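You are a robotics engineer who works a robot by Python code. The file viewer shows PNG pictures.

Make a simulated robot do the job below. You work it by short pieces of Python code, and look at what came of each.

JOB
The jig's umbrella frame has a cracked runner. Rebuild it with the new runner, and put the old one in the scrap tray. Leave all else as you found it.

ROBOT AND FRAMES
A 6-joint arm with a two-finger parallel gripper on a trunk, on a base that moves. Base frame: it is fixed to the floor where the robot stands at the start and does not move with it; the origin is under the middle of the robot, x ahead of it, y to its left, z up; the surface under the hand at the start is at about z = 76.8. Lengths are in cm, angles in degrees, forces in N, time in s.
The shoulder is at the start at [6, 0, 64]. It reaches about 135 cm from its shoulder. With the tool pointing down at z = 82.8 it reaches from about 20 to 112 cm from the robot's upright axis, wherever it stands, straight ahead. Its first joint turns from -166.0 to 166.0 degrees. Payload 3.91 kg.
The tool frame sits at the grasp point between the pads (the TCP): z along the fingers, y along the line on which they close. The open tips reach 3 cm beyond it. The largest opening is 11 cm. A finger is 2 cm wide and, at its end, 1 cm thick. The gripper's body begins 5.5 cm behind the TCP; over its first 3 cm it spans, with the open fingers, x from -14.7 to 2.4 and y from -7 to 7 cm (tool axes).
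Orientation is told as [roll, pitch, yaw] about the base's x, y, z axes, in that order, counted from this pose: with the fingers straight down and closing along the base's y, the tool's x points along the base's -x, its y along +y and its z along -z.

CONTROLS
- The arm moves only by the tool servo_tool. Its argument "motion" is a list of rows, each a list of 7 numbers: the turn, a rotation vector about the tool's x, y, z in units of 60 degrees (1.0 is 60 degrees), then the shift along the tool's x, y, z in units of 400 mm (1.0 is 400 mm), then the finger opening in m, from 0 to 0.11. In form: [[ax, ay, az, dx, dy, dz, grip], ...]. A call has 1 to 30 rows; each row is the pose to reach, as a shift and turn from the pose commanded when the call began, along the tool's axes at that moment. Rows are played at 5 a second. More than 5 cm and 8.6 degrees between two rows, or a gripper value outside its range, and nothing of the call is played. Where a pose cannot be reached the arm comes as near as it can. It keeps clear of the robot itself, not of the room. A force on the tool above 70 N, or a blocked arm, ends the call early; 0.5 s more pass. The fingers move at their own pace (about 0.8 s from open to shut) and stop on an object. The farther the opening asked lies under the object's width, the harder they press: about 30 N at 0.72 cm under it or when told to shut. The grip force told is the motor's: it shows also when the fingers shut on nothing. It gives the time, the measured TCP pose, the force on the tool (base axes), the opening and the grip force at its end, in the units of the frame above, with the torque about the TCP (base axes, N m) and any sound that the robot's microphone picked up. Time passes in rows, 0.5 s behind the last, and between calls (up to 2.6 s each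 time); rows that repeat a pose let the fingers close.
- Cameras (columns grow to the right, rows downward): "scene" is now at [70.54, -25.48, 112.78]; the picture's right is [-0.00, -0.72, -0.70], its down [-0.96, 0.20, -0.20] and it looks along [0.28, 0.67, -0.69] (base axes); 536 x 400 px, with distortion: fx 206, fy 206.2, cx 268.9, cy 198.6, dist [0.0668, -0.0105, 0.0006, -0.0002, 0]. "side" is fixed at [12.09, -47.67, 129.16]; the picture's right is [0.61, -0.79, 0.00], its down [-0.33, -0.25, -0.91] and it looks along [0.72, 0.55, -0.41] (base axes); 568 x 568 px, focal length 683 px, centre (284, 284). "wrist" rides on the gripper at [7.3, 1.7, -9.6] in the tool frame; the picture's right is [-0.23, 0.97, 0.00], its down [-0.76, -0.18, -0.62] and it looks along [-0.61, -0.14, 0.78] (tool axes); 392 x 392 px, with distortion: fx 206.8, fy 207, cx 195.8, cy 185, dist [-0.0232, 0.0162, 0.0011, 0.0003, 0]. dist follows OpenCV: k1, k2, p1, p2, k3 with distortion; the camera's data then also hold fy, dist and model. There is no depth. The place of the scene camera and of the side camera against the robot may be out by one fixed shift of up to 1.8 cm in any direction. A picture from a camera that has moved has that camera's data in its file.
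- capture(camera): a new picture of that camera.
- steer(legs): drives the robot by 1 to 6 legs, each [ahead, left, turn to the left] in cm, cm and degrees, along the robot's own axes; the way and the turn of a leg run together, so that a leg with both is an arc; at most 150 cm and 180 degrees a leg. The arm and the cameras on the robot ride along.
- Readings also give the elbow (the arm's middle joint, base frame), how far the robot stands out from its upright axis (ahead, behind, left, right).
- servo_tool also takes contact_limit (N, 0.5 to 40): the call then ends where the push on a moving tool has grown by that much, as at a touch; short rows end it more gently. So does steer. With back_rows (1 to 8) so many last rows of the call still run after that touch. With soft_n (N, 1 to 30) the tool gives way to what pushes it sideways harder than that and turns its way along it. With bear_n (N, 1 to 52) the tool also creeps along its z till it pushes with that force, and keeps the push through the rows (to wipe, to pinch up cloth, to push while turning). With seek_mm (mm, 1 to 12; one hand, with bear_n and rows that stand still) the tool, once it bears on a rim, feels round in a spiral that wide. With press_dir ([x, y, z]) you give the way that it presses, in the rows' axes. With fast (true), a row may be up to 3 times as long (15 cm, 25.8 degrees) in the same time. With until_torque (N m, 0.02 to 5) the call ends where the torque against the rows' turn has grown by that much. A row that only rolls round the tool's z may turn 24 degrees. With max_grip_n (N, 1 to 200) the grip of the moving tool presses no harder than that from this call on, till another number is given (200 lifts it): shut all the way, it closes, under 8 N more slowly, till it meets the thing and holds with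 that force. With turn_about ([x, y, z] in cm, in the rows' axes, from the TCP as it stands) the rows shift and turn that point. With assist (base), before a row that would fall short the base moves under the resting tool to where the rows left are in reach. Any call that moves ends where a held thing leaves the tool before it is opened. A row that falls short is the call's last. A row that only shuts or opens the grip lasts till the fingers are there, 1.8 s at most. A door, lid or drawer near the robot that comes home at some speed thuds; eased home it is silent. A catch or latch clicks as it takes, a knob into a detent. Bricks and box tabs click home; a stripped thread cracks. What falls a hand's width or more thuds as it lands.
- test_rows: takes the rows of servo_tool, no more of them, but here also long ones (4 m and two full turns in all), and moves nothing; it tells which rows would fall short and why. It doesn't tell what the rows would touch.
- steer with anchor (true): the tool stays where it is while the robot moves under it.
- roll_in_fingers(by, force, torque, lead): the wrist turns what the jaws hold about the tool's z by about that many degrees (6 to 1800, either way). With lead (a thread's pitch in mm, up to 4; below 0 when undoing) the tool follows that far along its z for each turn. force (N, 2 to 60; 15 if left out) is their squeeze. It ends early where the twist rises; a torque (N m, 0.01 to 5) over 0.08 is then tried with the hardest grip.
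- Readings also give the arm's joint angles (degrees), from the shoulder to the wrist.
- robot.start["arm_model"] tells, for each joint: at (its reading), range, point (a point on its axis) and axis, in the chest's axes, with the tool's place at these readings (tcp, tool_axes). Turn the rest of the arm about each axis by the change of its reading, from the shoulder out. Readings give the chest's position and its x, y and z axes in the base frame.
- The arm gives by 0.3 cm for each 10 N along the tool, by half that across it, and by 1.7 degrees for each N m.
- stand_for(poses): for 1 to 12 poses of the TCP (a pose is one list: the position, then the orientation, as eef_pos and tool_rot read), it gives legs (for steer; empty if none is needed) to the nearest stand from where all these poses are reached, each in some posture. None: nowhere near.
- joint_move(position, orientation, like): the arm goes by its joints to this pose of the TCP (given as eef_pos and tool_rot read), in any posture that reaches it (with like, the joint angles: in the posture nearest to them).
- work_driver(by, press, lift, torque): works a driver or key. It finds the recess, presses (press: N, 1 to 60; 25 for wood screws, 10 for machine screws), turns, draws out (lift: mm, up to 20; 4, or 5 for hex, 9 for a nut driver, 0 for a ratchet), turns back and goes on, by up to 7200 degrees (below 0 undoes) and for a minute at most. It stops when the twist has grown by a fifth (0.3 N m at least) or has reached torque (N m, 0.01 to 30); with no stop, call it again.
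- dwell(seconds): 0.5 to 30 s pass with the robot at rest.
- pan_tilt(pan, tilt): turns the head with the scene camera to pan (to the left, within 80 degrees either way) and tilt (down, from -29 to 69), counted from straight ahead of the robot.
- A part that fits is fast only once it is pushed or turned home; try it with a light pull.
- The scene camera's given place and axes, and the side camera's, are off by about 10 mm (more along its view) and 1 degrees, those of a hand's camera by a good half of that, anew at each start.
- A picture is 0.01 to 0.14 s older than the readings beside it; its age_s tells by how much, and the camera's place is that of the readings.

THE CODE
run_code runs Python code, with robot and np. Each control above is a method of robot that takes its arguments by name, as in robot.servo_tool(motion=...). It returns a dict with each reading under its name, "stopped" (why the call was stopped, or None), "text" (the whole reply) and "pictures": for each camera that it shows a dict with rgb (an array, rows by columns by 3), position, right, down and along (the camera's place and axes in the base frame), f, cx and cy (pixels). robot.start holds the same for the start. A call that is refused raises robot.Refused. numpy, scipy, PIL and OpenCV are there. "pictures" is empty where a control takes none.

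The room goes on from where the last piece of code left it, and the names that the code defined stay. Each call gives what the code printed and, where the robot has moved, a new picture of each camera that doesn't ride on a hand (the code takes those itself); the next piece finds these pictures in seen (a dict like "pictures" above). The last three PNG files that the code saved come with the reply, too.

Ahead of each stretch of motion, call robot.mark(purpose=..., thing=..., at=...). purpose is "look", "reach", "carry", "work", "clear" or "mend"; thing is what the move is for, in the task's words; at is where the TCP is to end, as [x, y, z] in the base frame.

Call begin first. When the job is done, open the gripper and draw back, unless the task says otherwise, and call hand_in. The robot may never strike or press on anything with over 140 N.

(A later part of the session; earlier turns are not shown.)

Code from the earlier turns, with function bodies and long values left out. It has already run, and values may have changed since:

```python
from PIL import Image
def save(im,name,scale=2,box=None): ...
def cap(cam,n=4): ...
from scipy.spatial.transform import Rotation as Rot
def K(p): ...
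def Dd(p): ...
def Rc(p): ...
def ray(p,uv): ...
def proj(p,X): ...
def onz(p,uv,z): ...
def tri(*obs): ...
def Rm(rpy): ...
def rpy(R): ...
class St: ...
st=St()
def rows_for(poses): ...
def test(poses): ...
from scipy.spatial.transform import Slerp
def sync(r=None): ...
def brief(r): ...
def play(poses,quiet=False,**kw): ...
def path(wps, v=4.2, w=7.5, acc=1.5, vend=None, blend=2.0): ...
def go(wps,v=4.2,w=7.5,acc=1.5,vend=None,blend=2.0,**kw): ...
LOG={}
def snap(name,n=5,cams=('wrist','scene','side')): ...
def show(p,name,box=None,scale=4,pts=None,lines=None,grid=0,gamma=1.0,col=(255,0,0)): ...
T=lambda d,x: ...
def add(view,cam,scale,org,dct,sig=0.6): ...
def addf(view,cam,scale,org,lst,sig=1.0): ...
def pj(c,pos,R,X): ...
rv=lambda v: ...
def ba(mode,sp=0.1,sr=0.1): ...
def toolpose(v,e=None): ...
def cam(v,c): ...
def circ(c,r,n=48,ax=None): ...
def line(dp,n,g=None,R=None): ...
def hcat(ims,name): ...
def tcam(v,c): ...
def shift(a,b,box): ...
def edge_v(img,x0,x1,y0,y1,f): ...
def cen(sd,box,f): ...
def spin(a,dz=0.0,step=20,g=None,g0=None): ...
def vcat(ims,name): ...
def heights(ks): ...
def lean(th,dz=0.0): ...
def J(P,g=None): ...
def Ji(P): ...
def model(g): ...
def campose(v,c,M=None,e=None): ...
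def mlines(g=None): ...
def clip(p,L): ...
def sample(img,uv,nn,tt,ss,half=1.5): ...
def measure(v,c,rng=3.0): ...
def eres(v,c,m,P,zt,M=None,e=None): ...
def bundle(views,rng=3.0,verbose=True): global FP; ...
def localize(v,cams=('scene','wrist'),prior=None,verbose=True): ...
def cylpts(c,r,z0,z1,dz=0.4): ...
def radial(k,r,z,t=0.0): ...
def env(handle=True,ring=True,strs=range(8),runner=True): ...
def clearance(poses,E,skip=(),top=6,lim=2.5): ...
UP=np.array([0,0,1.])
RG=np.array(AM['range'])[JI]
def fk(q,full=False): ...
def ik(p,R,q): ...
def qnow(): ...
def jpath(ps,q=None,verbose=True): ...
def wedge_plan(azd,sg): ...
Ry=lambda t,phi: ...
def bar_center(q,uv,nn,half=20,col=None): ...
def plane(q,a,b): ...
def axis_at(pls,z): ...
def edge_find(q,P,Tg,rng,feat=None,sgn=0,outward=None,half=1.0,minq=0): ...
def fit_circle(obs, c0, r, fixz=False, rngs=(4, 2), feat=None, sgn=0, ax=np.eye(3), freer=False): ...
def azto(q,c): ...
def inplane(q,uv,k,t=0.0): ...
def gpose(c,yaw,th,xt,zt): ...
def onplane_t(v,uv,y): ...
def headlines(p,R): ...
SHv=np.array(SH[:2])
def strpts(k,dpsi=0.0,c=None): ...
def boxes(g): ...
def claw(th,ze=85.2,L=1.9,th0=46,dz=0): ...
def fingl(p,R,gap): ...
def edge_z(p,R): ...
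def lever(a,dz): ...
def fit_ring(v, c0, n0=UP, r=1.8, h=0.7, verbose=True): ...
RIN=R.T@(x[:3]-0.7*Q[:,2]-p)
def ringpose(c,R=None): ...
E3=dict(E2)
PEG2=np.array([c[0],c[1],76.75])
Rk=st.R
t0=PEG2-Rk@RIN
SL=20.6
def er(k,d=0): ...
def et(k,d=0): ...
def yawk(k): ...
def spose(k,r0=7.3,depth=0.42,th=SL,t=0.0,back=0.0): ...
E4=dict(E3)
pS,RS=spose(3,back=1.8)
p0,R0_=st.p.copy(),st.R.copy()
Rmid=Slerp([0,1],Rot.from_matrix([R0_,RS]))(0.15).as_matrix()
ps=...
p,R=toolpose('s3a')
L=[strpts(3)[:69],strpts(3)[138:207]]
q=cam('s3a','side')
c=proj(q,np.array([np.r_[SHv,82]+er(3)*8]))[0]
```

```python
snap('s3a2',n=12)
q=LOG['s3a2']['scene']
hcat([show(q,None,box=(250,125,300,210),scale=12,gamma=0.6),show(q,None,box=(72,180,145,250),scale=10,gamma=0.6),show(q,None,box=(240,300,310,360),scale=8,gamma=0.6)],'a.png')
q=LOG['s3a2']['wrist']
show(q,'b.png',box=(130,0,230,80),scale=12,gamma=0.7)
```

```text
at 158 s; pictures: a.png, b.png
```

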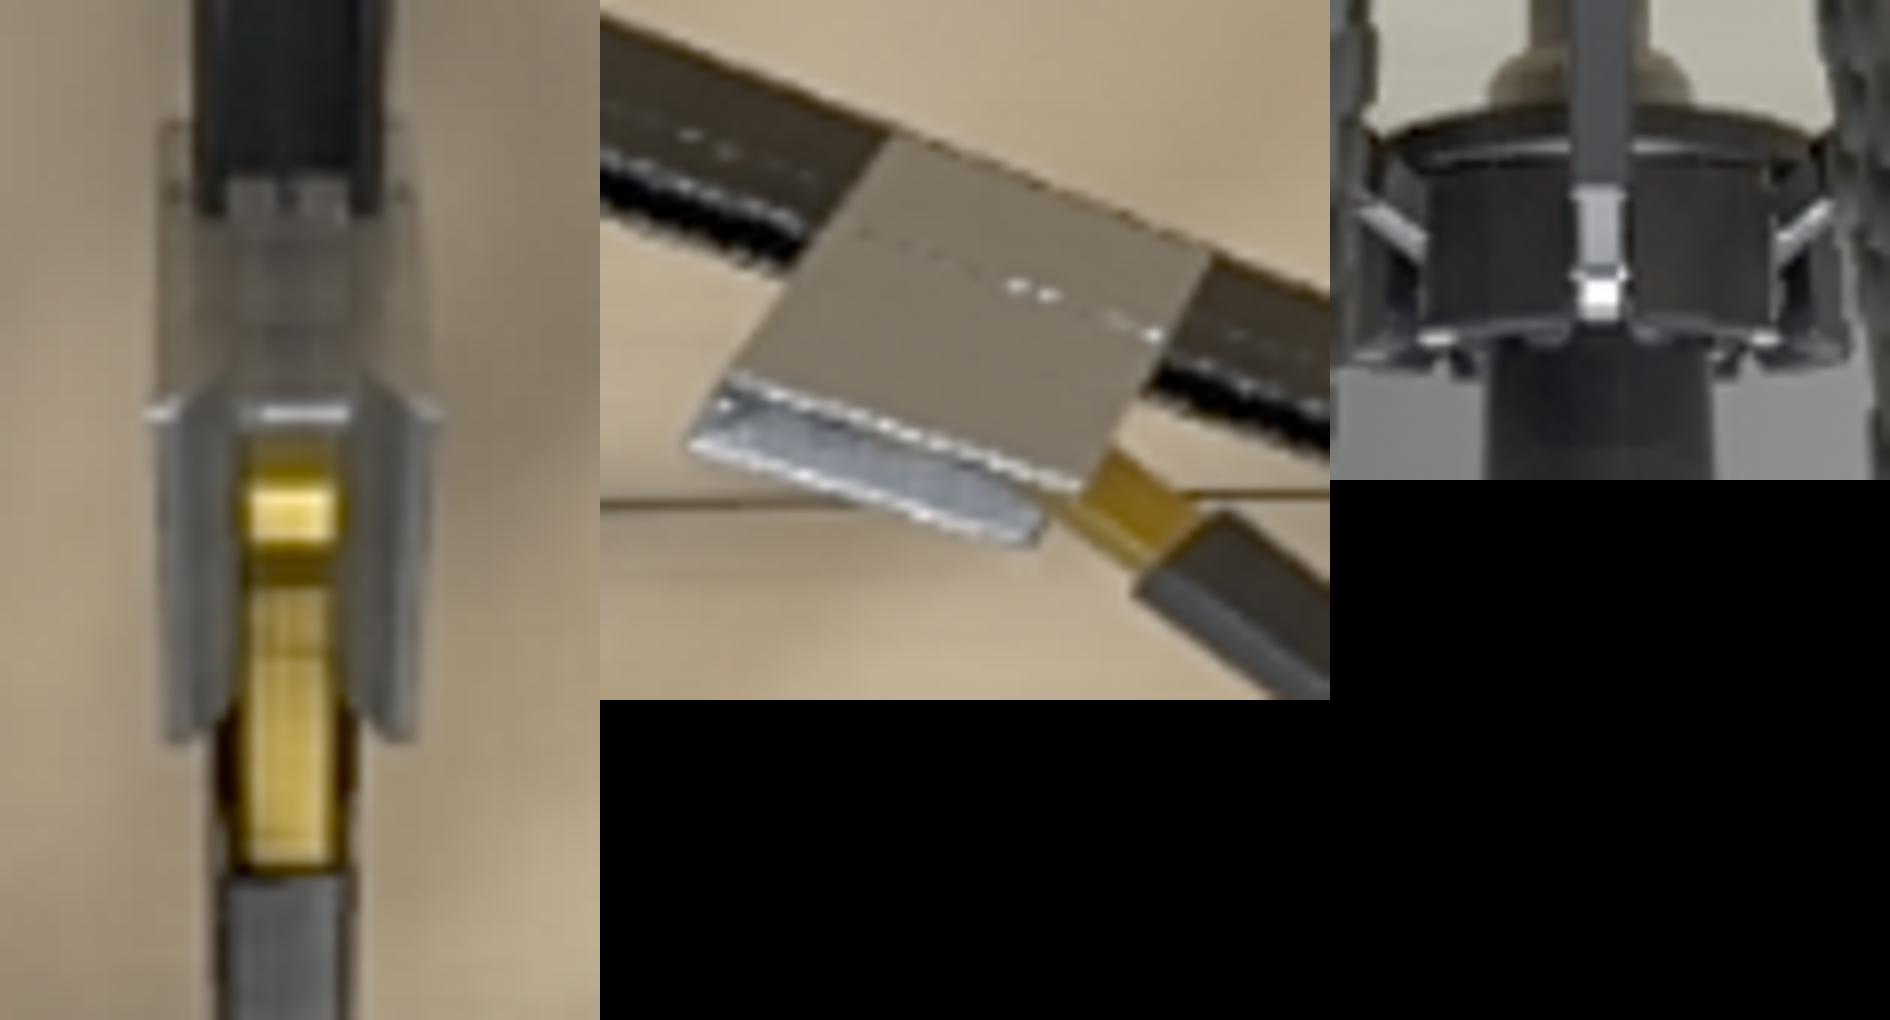

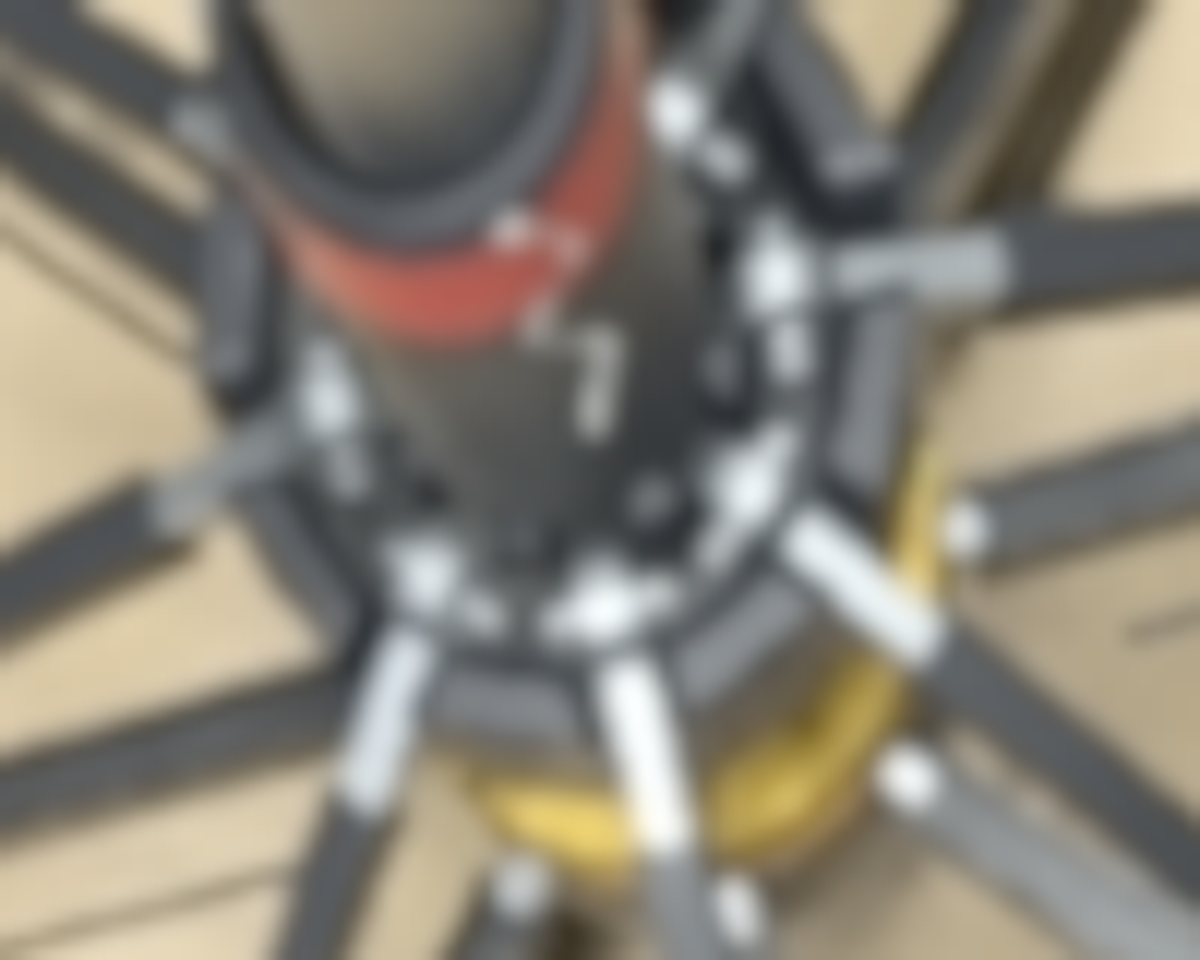

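```python
REC=[]
def rec(v):
    p,R=toolpose(v); REC.append((v,st.p.copy(),st.R.copy(),p,R)); return p,R
pt,Rt=rec('s3a')
pS,RS=spose(3)
off=(pt-st.p)*0.6
ps=path([(pS-off,RS,0.012)],v=1.0,acc=0.8,vend=0.5)+[(pS-off,RS,0.0)]
r=play(ps)
snap('s3b'); localize('s3b'); rec('s3b')
robot.mark(purpose='work',thing='stretcher 1 of 8: lift it out of its seats',at=[float(x) for x in pS+[0,0,0.5]])
r=play(line([0,0,0.5],3))
snap('s3c'); localize('s3c'); rec('s3c')
ims=[]
for v in('s3b','s3c'):
    q=cam(v,'side'); c=proj(q,np.array([np.r_[SHv,82]+er(3)*10]))[0]
    ims.append(show(q,None,box=(c[0]-85,c[1]-35,c[0]+95,c[1]+35),scale=8,gamma=0.7))
vcat(ims,'b.png')
hcat([show(LOG[v]['scene'],None,box=(210,60,340,300),scale=4.5,gamma=0.6) for v in('s3b','s3c')],'a.png')
```

```text
t 159.8 pos [68.01, 0.19, 84.61] rot [0.0, 20.9, 135.5] F [-0.1, 1.5, 2.1] T [-0.02, -0.01, 0.03] gap 0.3 gf 29.8 stop None
   | joints allow a turn about the tool's z of: [290.0, -50.0]
loc s3b e [-0.041  0.03  -0.037  0.094 -0.008  0.06 ] sd [0.044 0.028 0.014 0.021 0.048 0.111] [('scene', 25, 0.12), ('wrist', 23, 0.06)] 
   true [67.969  0.22  84.573] [ -0.078  20.84  135.532] cmd [67.981  0.19  84.515] [  0.     20.6   135.479]
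t 160.8 pos [67.99, 0.34, 84.95] rot [0.1, 20.8, 135.5] F [-0.7, -1.4, -2.2] T [-0.02, 0.03, 0.02] gap 0.3 gf 30.0 stop None
   | joints allow a turn about the tool's z of: [290.0, -50.0]
loc s3c e [-0.056 -0.008  0.006 -0.006 -0.014  0.038] sd [0.038 0.027 0.013 0.02  0.049 0.104] [('scene', 24, 0.11), ('wrist', 25, 0.1)] 
   true [67.934  0.332 84.956] [  0.095  20.814 135.536] cmd [67.981  0.19  85.015] [  0.     20.6   135.479]
at 161 s; pictures: scene, side, b.png, a.png
```

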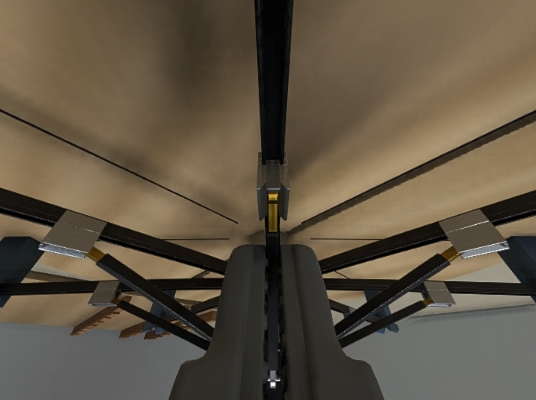

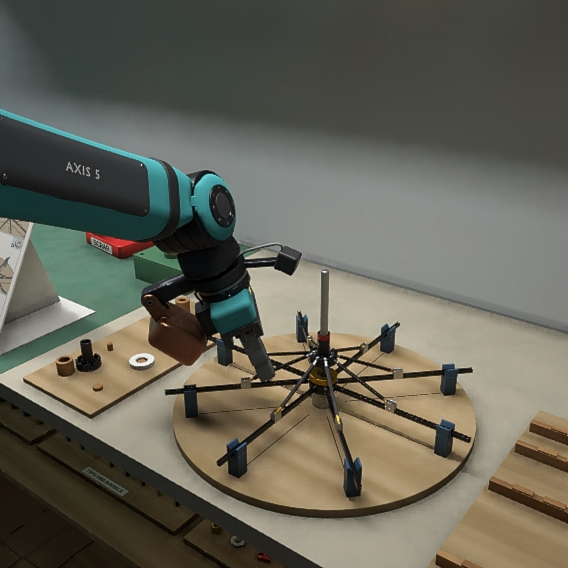

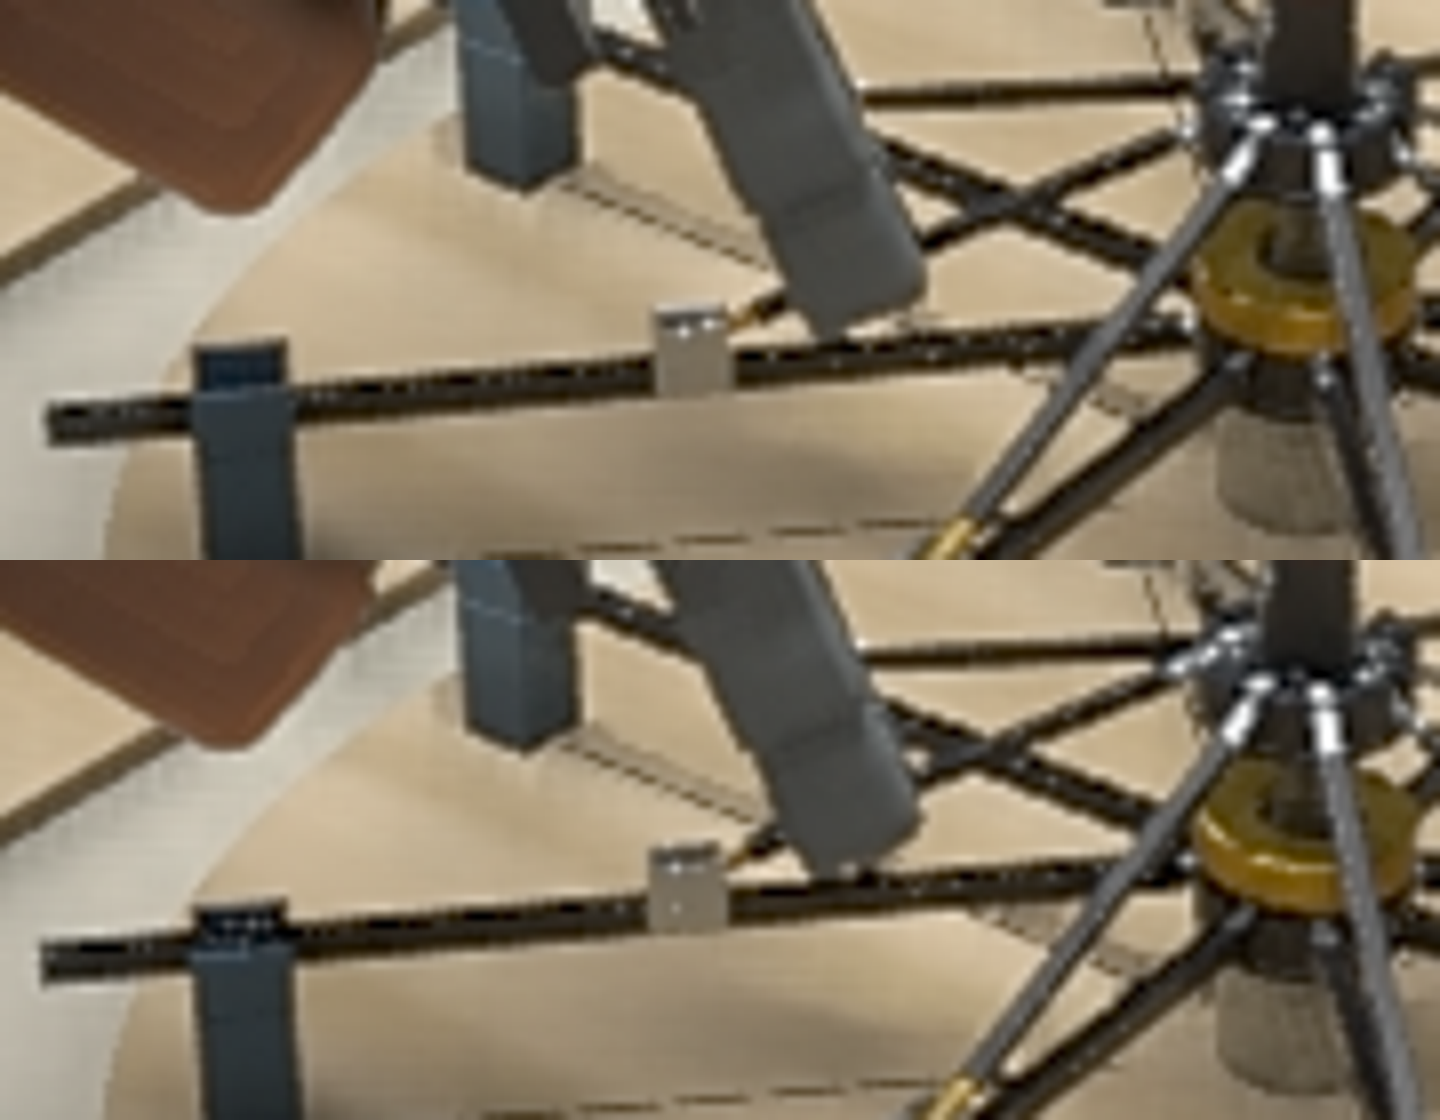

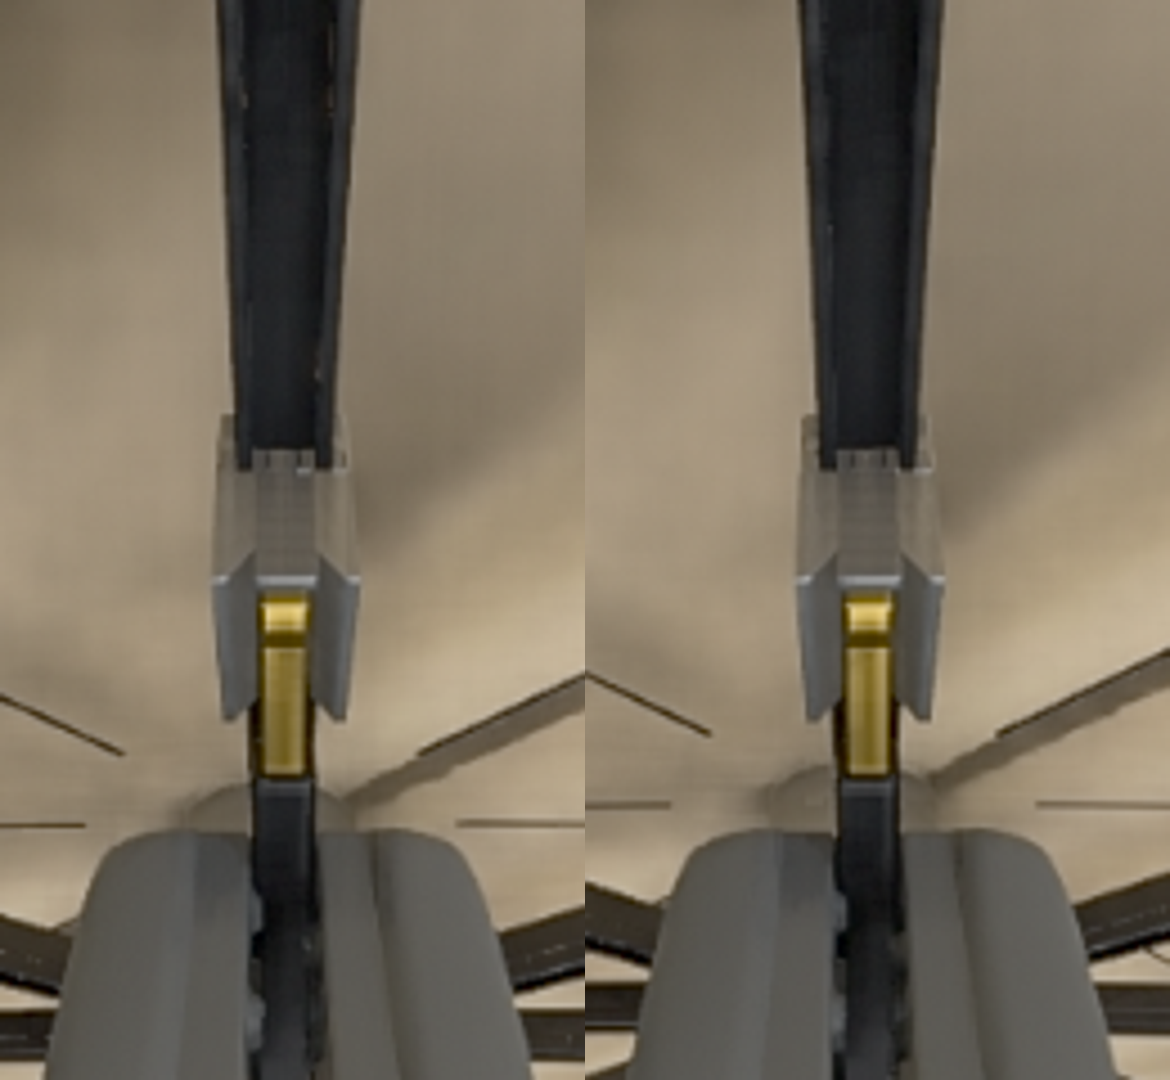

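```python
def kp(k,r,z,t=0.0,c=None): return np.r_[SHv if c is None else c,0]+er(k)*r+et(k)*t+UP*z
def clev(k,zt=81.46,r0=9.28,r1=10.49,w=0.4):
    return np.array([kp(k,r,zt,t) for r,t in[(r0,-w),(r1,-w),(r1,w),(r0,w),(r0,-w)]])
ims=[]
for v in('s3a','s3b'):
    q=cam(v,'scene'); L=[clev(k) for k in(2,3,4)]+[np.array([kp(k,8.9,81.55,t) for t in(-.2,.2)]) for k in(2,3,4)]
    row=[]
    for k in(4,3,2):
        c=proj(q,np.array([kp(k,9.7,81.3)]))[0]; row.append(show(q,None,box=(c[0]-35,c[1]-30,c[0]+35,c[1]+30),scale=8,lines=L,gamma=0.6))
    hcat(row,'t.png'); ims.append(Image.open('t.png').copy())
vcat(ims,'a.png')
# wrist camera housing
al=np.array([-0.61,-0.14,0.78]); rt=np.array([-0.23,0.97,0]); dn=np.array([-0.76,-0.18,-0.62]); WC=np.array([7.3,1.7,-9.6])-al*1.35; WA=np.array([rt,dn,al]).T
def wcl(p,R,h=1.3):
    import itertools
    C=[WC+WA@np.array(s)*h for s in itertools.product((-1,1),repeat=3)]
    return [np.array([p+R@C[i],p+R@C[j]]) for i in range(8) for j in range(i) if bin(i^j).count('1')==1]
ims=[]
for v in('s3a','c0','hhover'):
    p,R=toolpose(v); q=cam(v,'side'); c=proj(q,np.array([p+R@WC]))[0]; ims.append(show(q,None,box=(c[0]-30,c[1]-30,c[0]+30,c[1]+30),scale=9,lines=wcl(p,R),gamma=0.6))
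hcat(ims,'b.png')
```

```text
at 161 s; pictures: t.png, a.png, b.png
```

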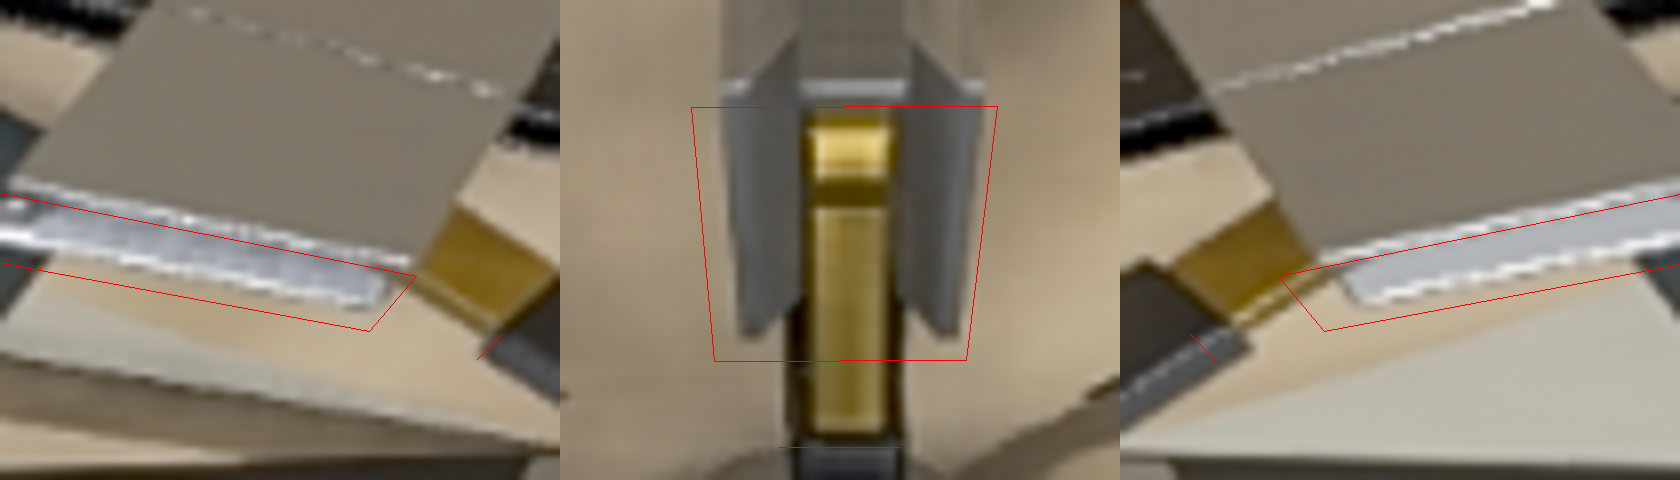

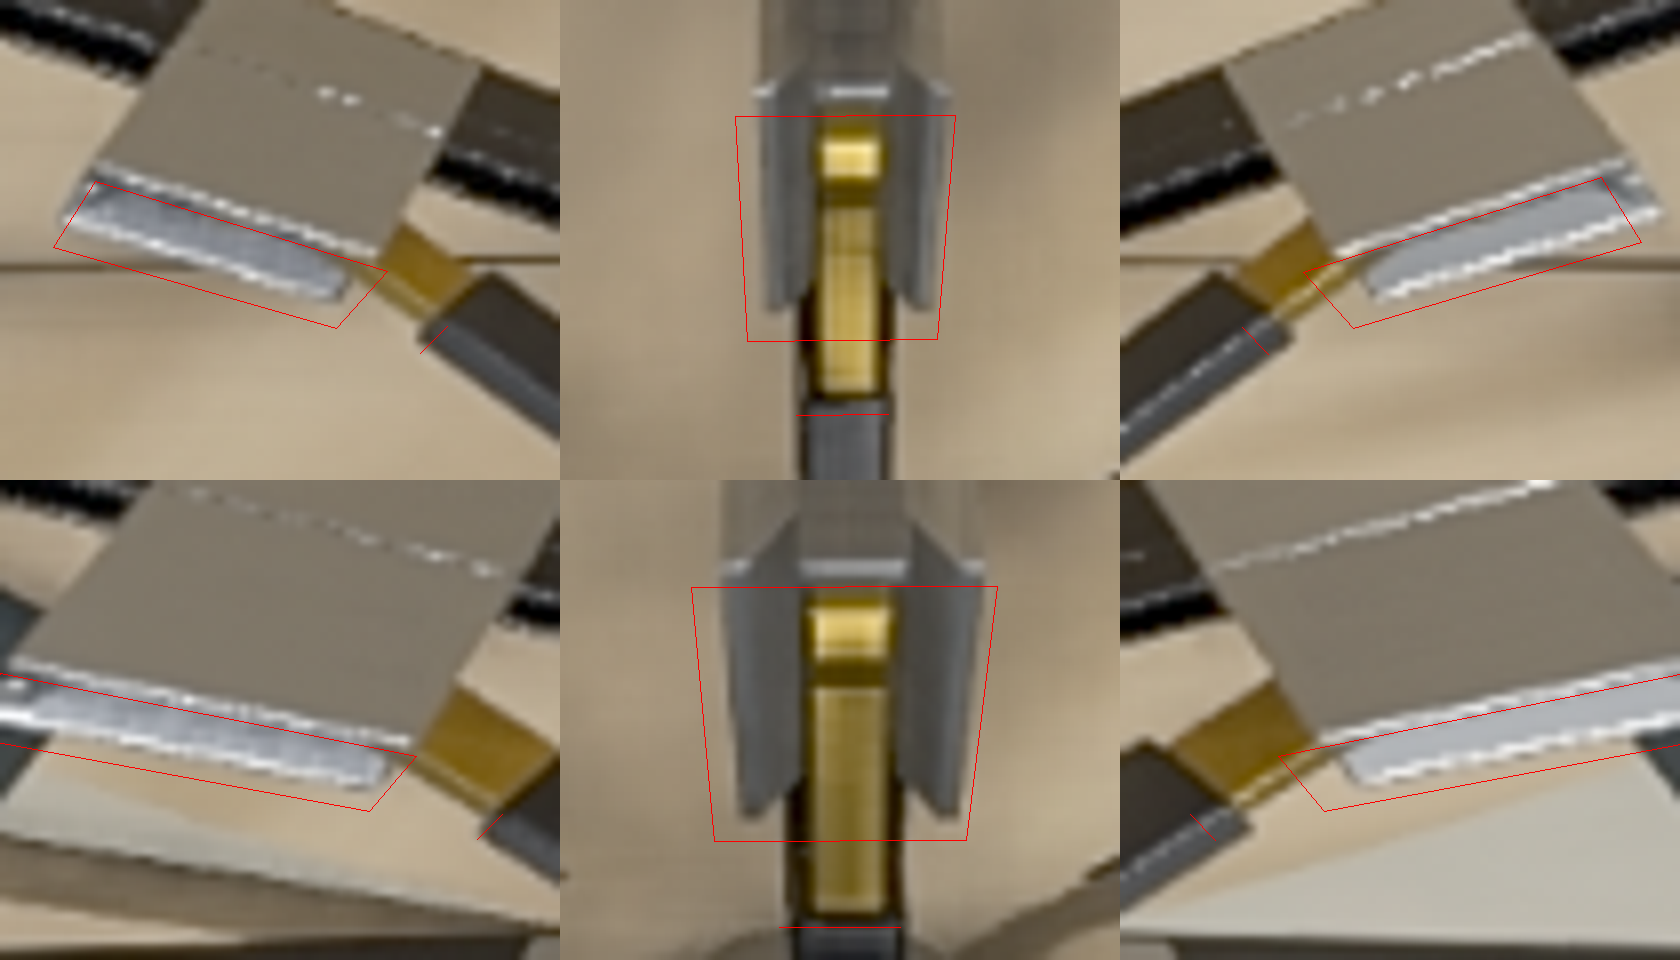

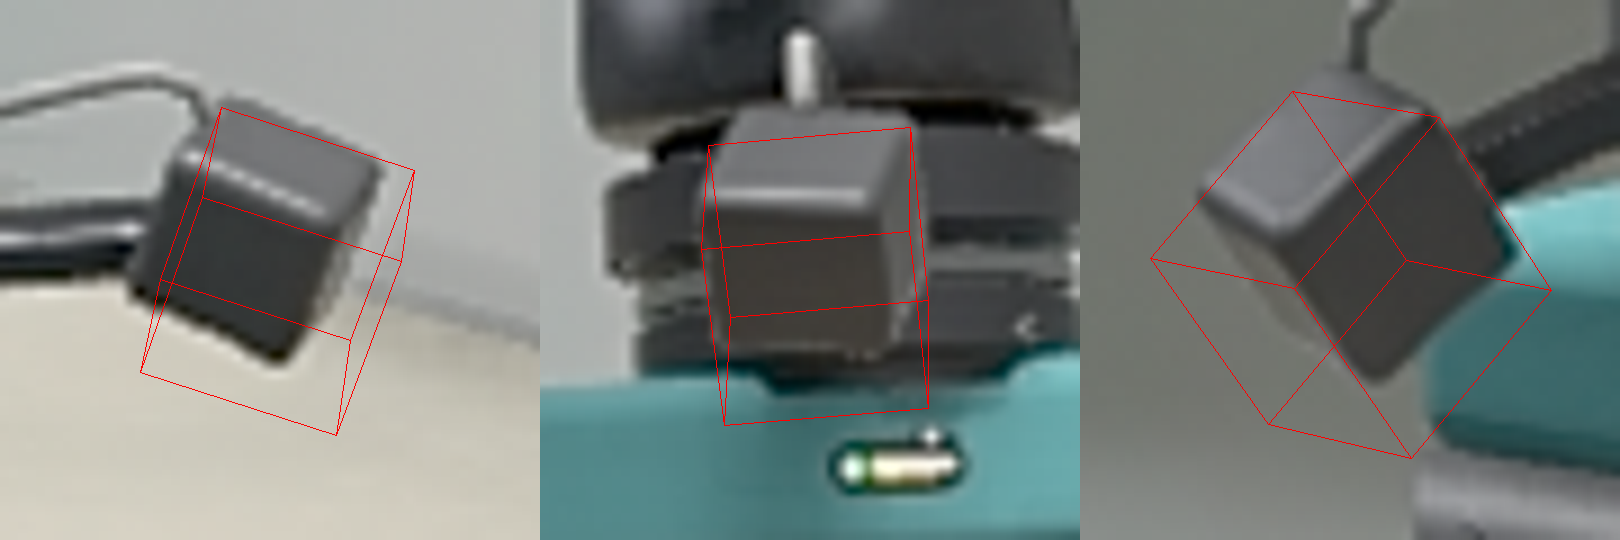

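```python
def cropuv(v,k,x,y):
    c=proj(cam(v,'scene'),np.array([kp(k,9.7,81.3)]))[0]; b=[int(round(c[0]-35)),int(round(c[1]-30))]; return (b[0]+x/8-0.5,b[1]+y/8-0.5)
for v,k,t,pts in [('s3a',4,-.34,[(378,252),(88,170)]),('s3a',4,.34,[(338,298),(62,218)]),('s3a',2,.34,[(1335-1120,252),(1628-1120,160)]),('s3a',2,-.34,[(1375-1120,298),(1660-1120,208)]),
                  ('s3b',4,-.34,[(414,262),(8,182)]),('s3b',2,.34,[(1318-1120,258)]),('s3a',4,-.2,[(470,275)]),('s3a',4,.2,[(420,338)]),('s3a',2,-.2,[(1295-1120,338)])]:
    print(v,k,t,[inplane(cam(v,'scene'),cropuv(v,k,*p_),k,t) for p_ in pts])
for a,b in [((855-560,92),(853-560,570-480)),((778-560,312),(752-560,818-480)),((850-560,398),(850-560,918-480))]:
    X,e=tri((cam('s3a','scene'),cropuv('s3a',3,*a)),(cam('s3b','scene'),cropuv('s3b',3,*b))); print((X-np.r_[SHv,0])@er(3),X[2],e)
```

```text
s3a 4 -0.34 [array([ 9.354, 81.344]), array([10.539, 81.388])]
s3a 4 0.34 [array([ 9.347, 81.325]), array([10.529, 81.334])]
s3a 2 0.34 [array([ 9.438, 81.381]), array([10.611, 81.391])]
s3a 2 -0.34 [array([ 9.438, 81.364]), array([10.628, 81.347])]
s3b 4 -0.34 [array([ 9.311, 81.387]), array([10.499, 81.398])]
s3b 2 0.34 [array([ 9.424, 81.402])]
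s3a 4 -0.2 [array([ 8.915, 81.242])]
s3a 4 0.2 [array([ 8.936, 81.471])]
s3a 2 -0.2 [array([ 9.044, 81.508])]
10.735495988751401 81.62493176257846 [0.005 0.005]
9.569112314499653 81.5652471811939 [0.003 0.003]
9.13088285122671 81.65094734359391 [0.001 0.001]
at 161 s; pictures: none, as the robot has not moved
```

```python
def cpose(k,rc=9.75,zc=81.47,th=4.0,c=None,t=0.0,dy=0.0):
    return gpose(kp(k,rc,zc,t,c),yawk(k)+dy,th,-1.0,3.0)
def clearance2(poses):
    P=E4['shaft']; best=(9,None)
    for i,(p,R,g) in enumerate(poses):
        Q=((P-p)@R-WC+al*0.3)@WA; dd=np.abs(Q)-1.25; d=(np.linalg.norm(np.maximum(dd,0),axis=1)+np.minimum(dd.max(1),0)).min()
        if d<best[0]: best=(round(float(d),2),i)
    return best
pK,RK=cpose(3); print(clearance2([(pK,RK,0)]),clearance2([(*cpose(3,th=0),0)]))
p_seat=st.p+[0,0,-0.5]; R_seat=st.R
ps=line([0,0,-0.5],2)+[(p_seat,R_seat,0.012)]
sv=(st.p.copy(),st.R.copy(),st.g); st.p,st.g=p_seat,0.012
Rh=Slerp([0,1],Rot.from_matrix([R_seat,RK]))(0.6).as_matrix()
ps+=path([((p_seat*0.4+pK*0.6)+[0,0,0.25],Rh,0.012),(pK-off*0.5,RK,0.012)],v=0.9,w=5,acc=0.6,blend=0.4); st.p,st.R,st.g=sv
ps+=[(pK-off*0.5,RK,0.0)]
print(len(ps),clearance2(ps))
robot.mark(purpose='reach',thing='stretcher 1 of 8, beside its eye',at=[float(x) for x in pK])
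r=play(ps)
snap('s3d'); localize('s3d'); p,R=rec('s3d')
def corner(k,p,R): X=p+R@np.array([-1,0,3.])-np.r_[SHv,0]; return np.array([X@er(k),X@et(k),X[2]])
print(corner(3,p,R))
def sideview(v,k=3,sc=8):
    q=cam(v,'side'); c=proj(q,np.array([kp(k,10,82)]))[0]
    return show(q,None,box=(c[0]-85,c[1]-35,c[0]+95,c[1]+35),scale=sc,gamma=0.7)
vcat([sideview('s3a'),sideview('s3d')],'b.png')
show(LOG['s3d']['scene'],'a.png',box=(200,150,350,330),scale=6,gamma=0.6); heights(['s3a','s3c','s3d'])
```

```text
(0.47, 0) (0.26, 0)
9 (0.45, 7)
t 163.9 pos [67.41, 0.81, 84.5] rot [0.1, 3.9, 135.6] F [-0.3, -1.7, 1.1] T [-0.01, 0.02, 0.09] gap 0.3 gf 29.8 stop None
   | joints allow a turn about the tool's z of: [300.0, -40.0]
loc s3d e [-0.02   0.04   0.053 -0.093  0.033  0.109] sd [0.035 0.034 0.014 0.046 0.048 0.12 ] [('scene', 13, 0.1), ('wrist', 39, 0.12)] 
   true [67.39   0.85  84.553] [  0.19    3.941 135.715] cmd [67.421  0.725 84.506] [  0.      4.    135.479]
[ 9.843 -0.066 81.491]
s3a      handle -1.15 -20.87 | sleeve -0.10 -0.37 | wring -0.21 -7.04 | brass  0.16 -0.66 | ribroot -0.02 -0.51
s3c      handle -1.39 -20.85 | sleeve -0.13 -0.39 | wring -0.23 -7.14 | brass  0.44 -1.92 | ribroot -0.11 -0.50
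s3d      handle -13.06 -6.59 | sleeve -0.16 -0.40 | wring -0.35 -7.14 | brass -0.04 -0.94 | ribroot -0.03 -0.71
at 164 s; pictures: scene, side, b.png, a.png
```

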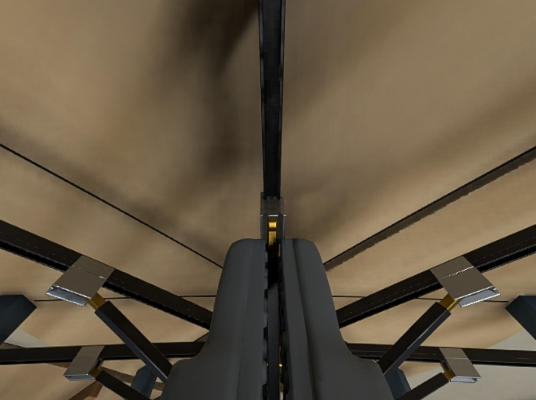

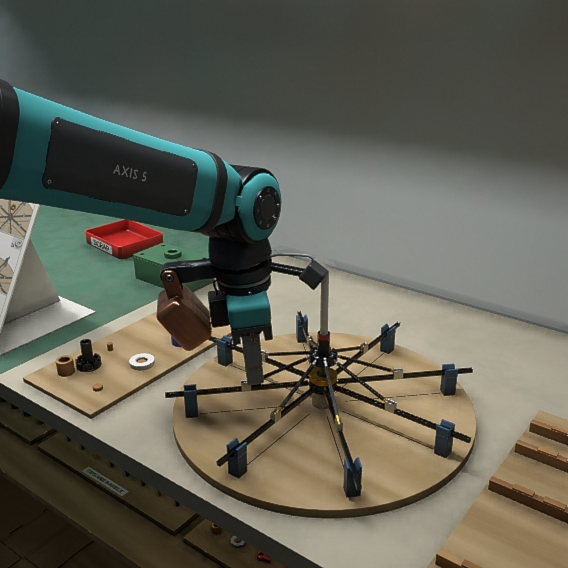

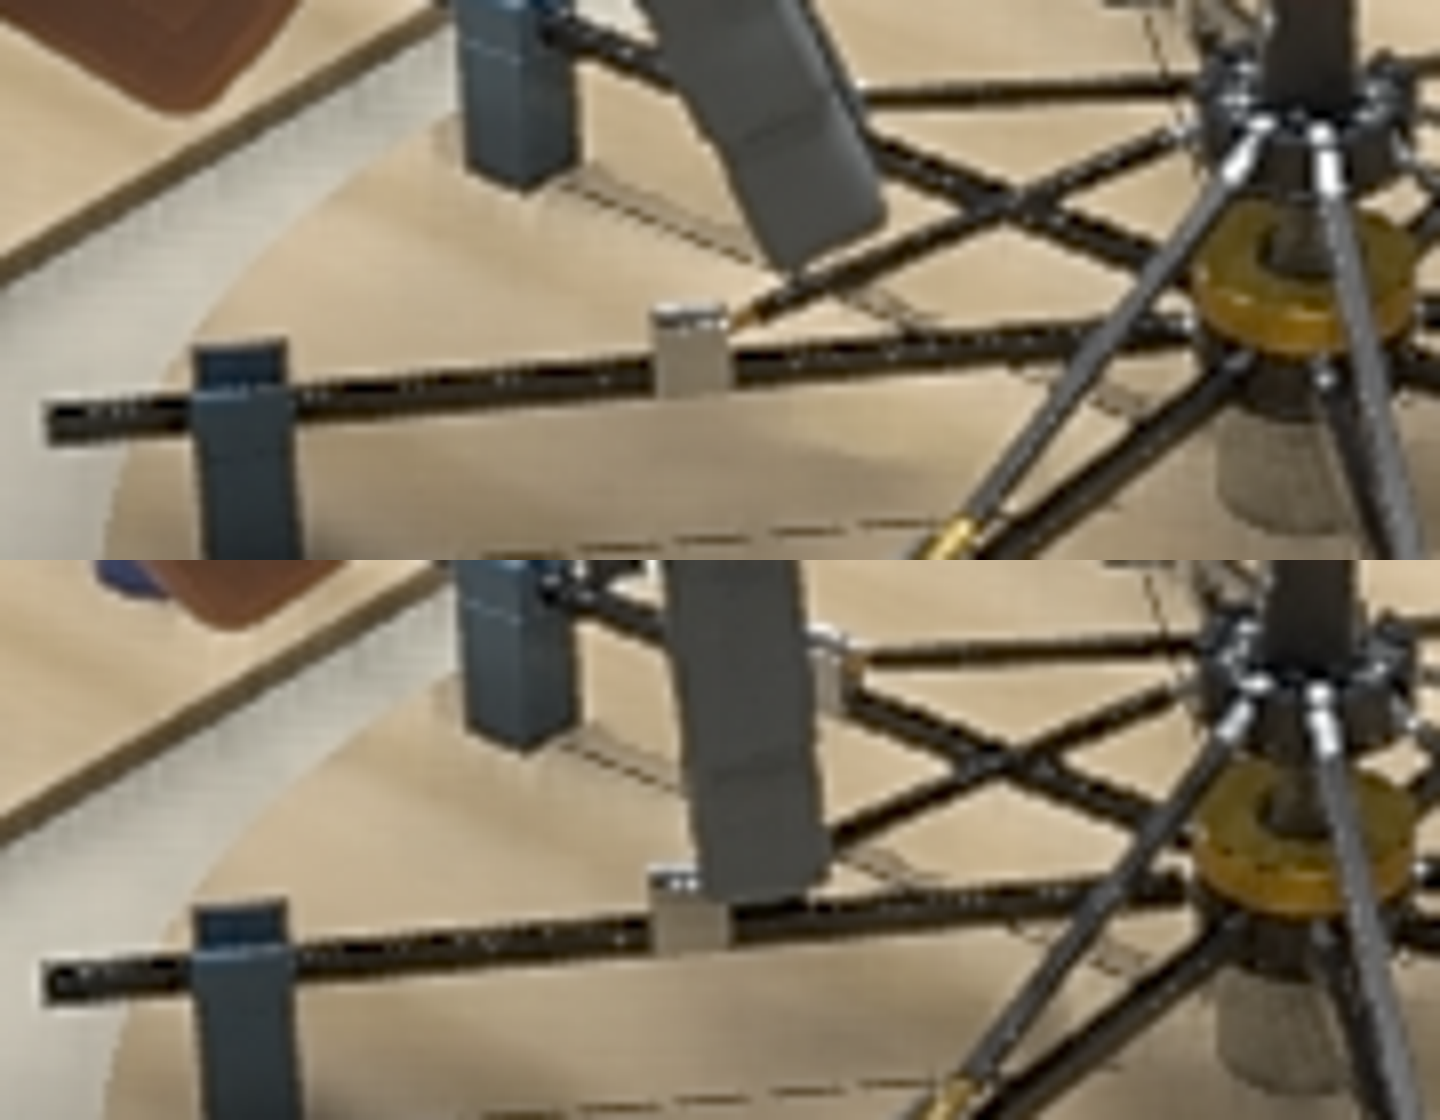

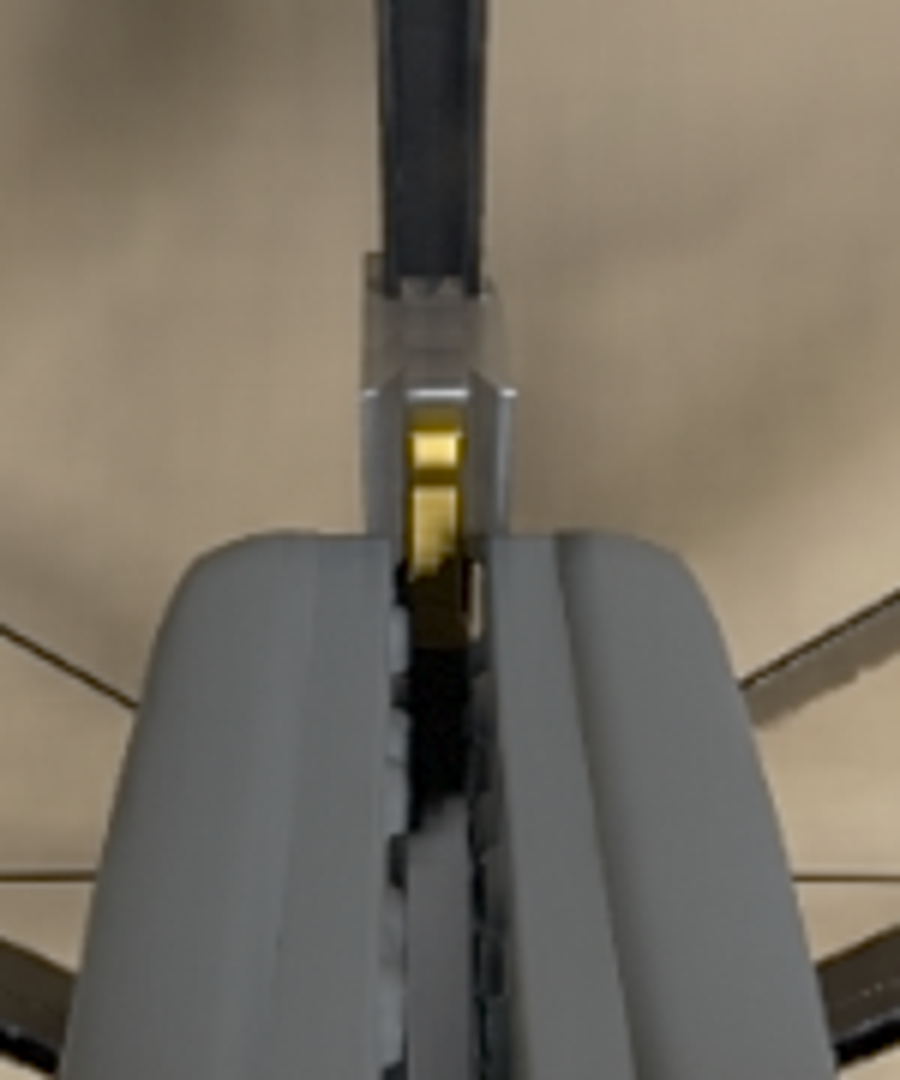

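```python
def rock(k,p0,R0_,a,dz,rp=8.2,zp=81.7,g=0.0):
    piv=kp(k,rp,zp); Q=rv(et(k)*a); return piv+[0,0,dz]+Q@(p0-piv),Q@R0_,g
pk0,Rk0=st.p.copy(),st.R.copy()
print(rpy(rock(3,pk0,Rk0,10,0)[1]))
ps=[rock(3,pk0,Rk0,a,dz) for a,dz in[(2.5,-.05),(5,-.1),(7.5,-.12),(10,-.12),(12,-.12)]]
robot.mark(purpose='work',thing='stretcher 1 of 8: lever its eye out of the rib',at=[float(x) for x in ps[-1][0]])
r=play(ps)
snap('s3e'); localize('s3e'); p,R=rec('s3e'); print(corner(3,p,R))
vcat([sideview('s3d'),sideview('s3e')],'b.png')
show(LOG['s3e']['scene'],'a.png',box=(200,150,350,400),scale=4.5,gamma=0.6); heights(['s3e'])
```

```text
[  0.     14.    135.479]
t 165.4 pos [67.02, 1.29, 84.55] rot [0.2, 16.1, 135.7] F [-3.1, -1.0, 9.6] T [-0.07, 0.09, 0.0] gap 0.3 gf 29.6 stop None
   | joints allow a turn about the tool's z of: [290.0, -50.0]
   | heard: pop
loc s3e e [-0.008 -0.043  0.042  0.179 -0.006  0.067] sd [0.035 0.026 0.015 0.02  0.047 0.111] [('scene', 24, 0.12), ('wrist', 28, 0.1)] 
   true [67.012  1.247 84.592] [  0.062  15.979 135.729] cmd [67.016  1.123 84.17 ] [  0.     16.    135.479]
[ 9.735 -0.093 81.432]
s3e      handle -1.11 -20.92 | sleeve -0.28 -0.18 | wring -0.35 -6.44 | brass  0.18 -0.82 | ribroot -0.04 -0.57
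at 165 s; pictures: scene, side, b.png, a.png
```

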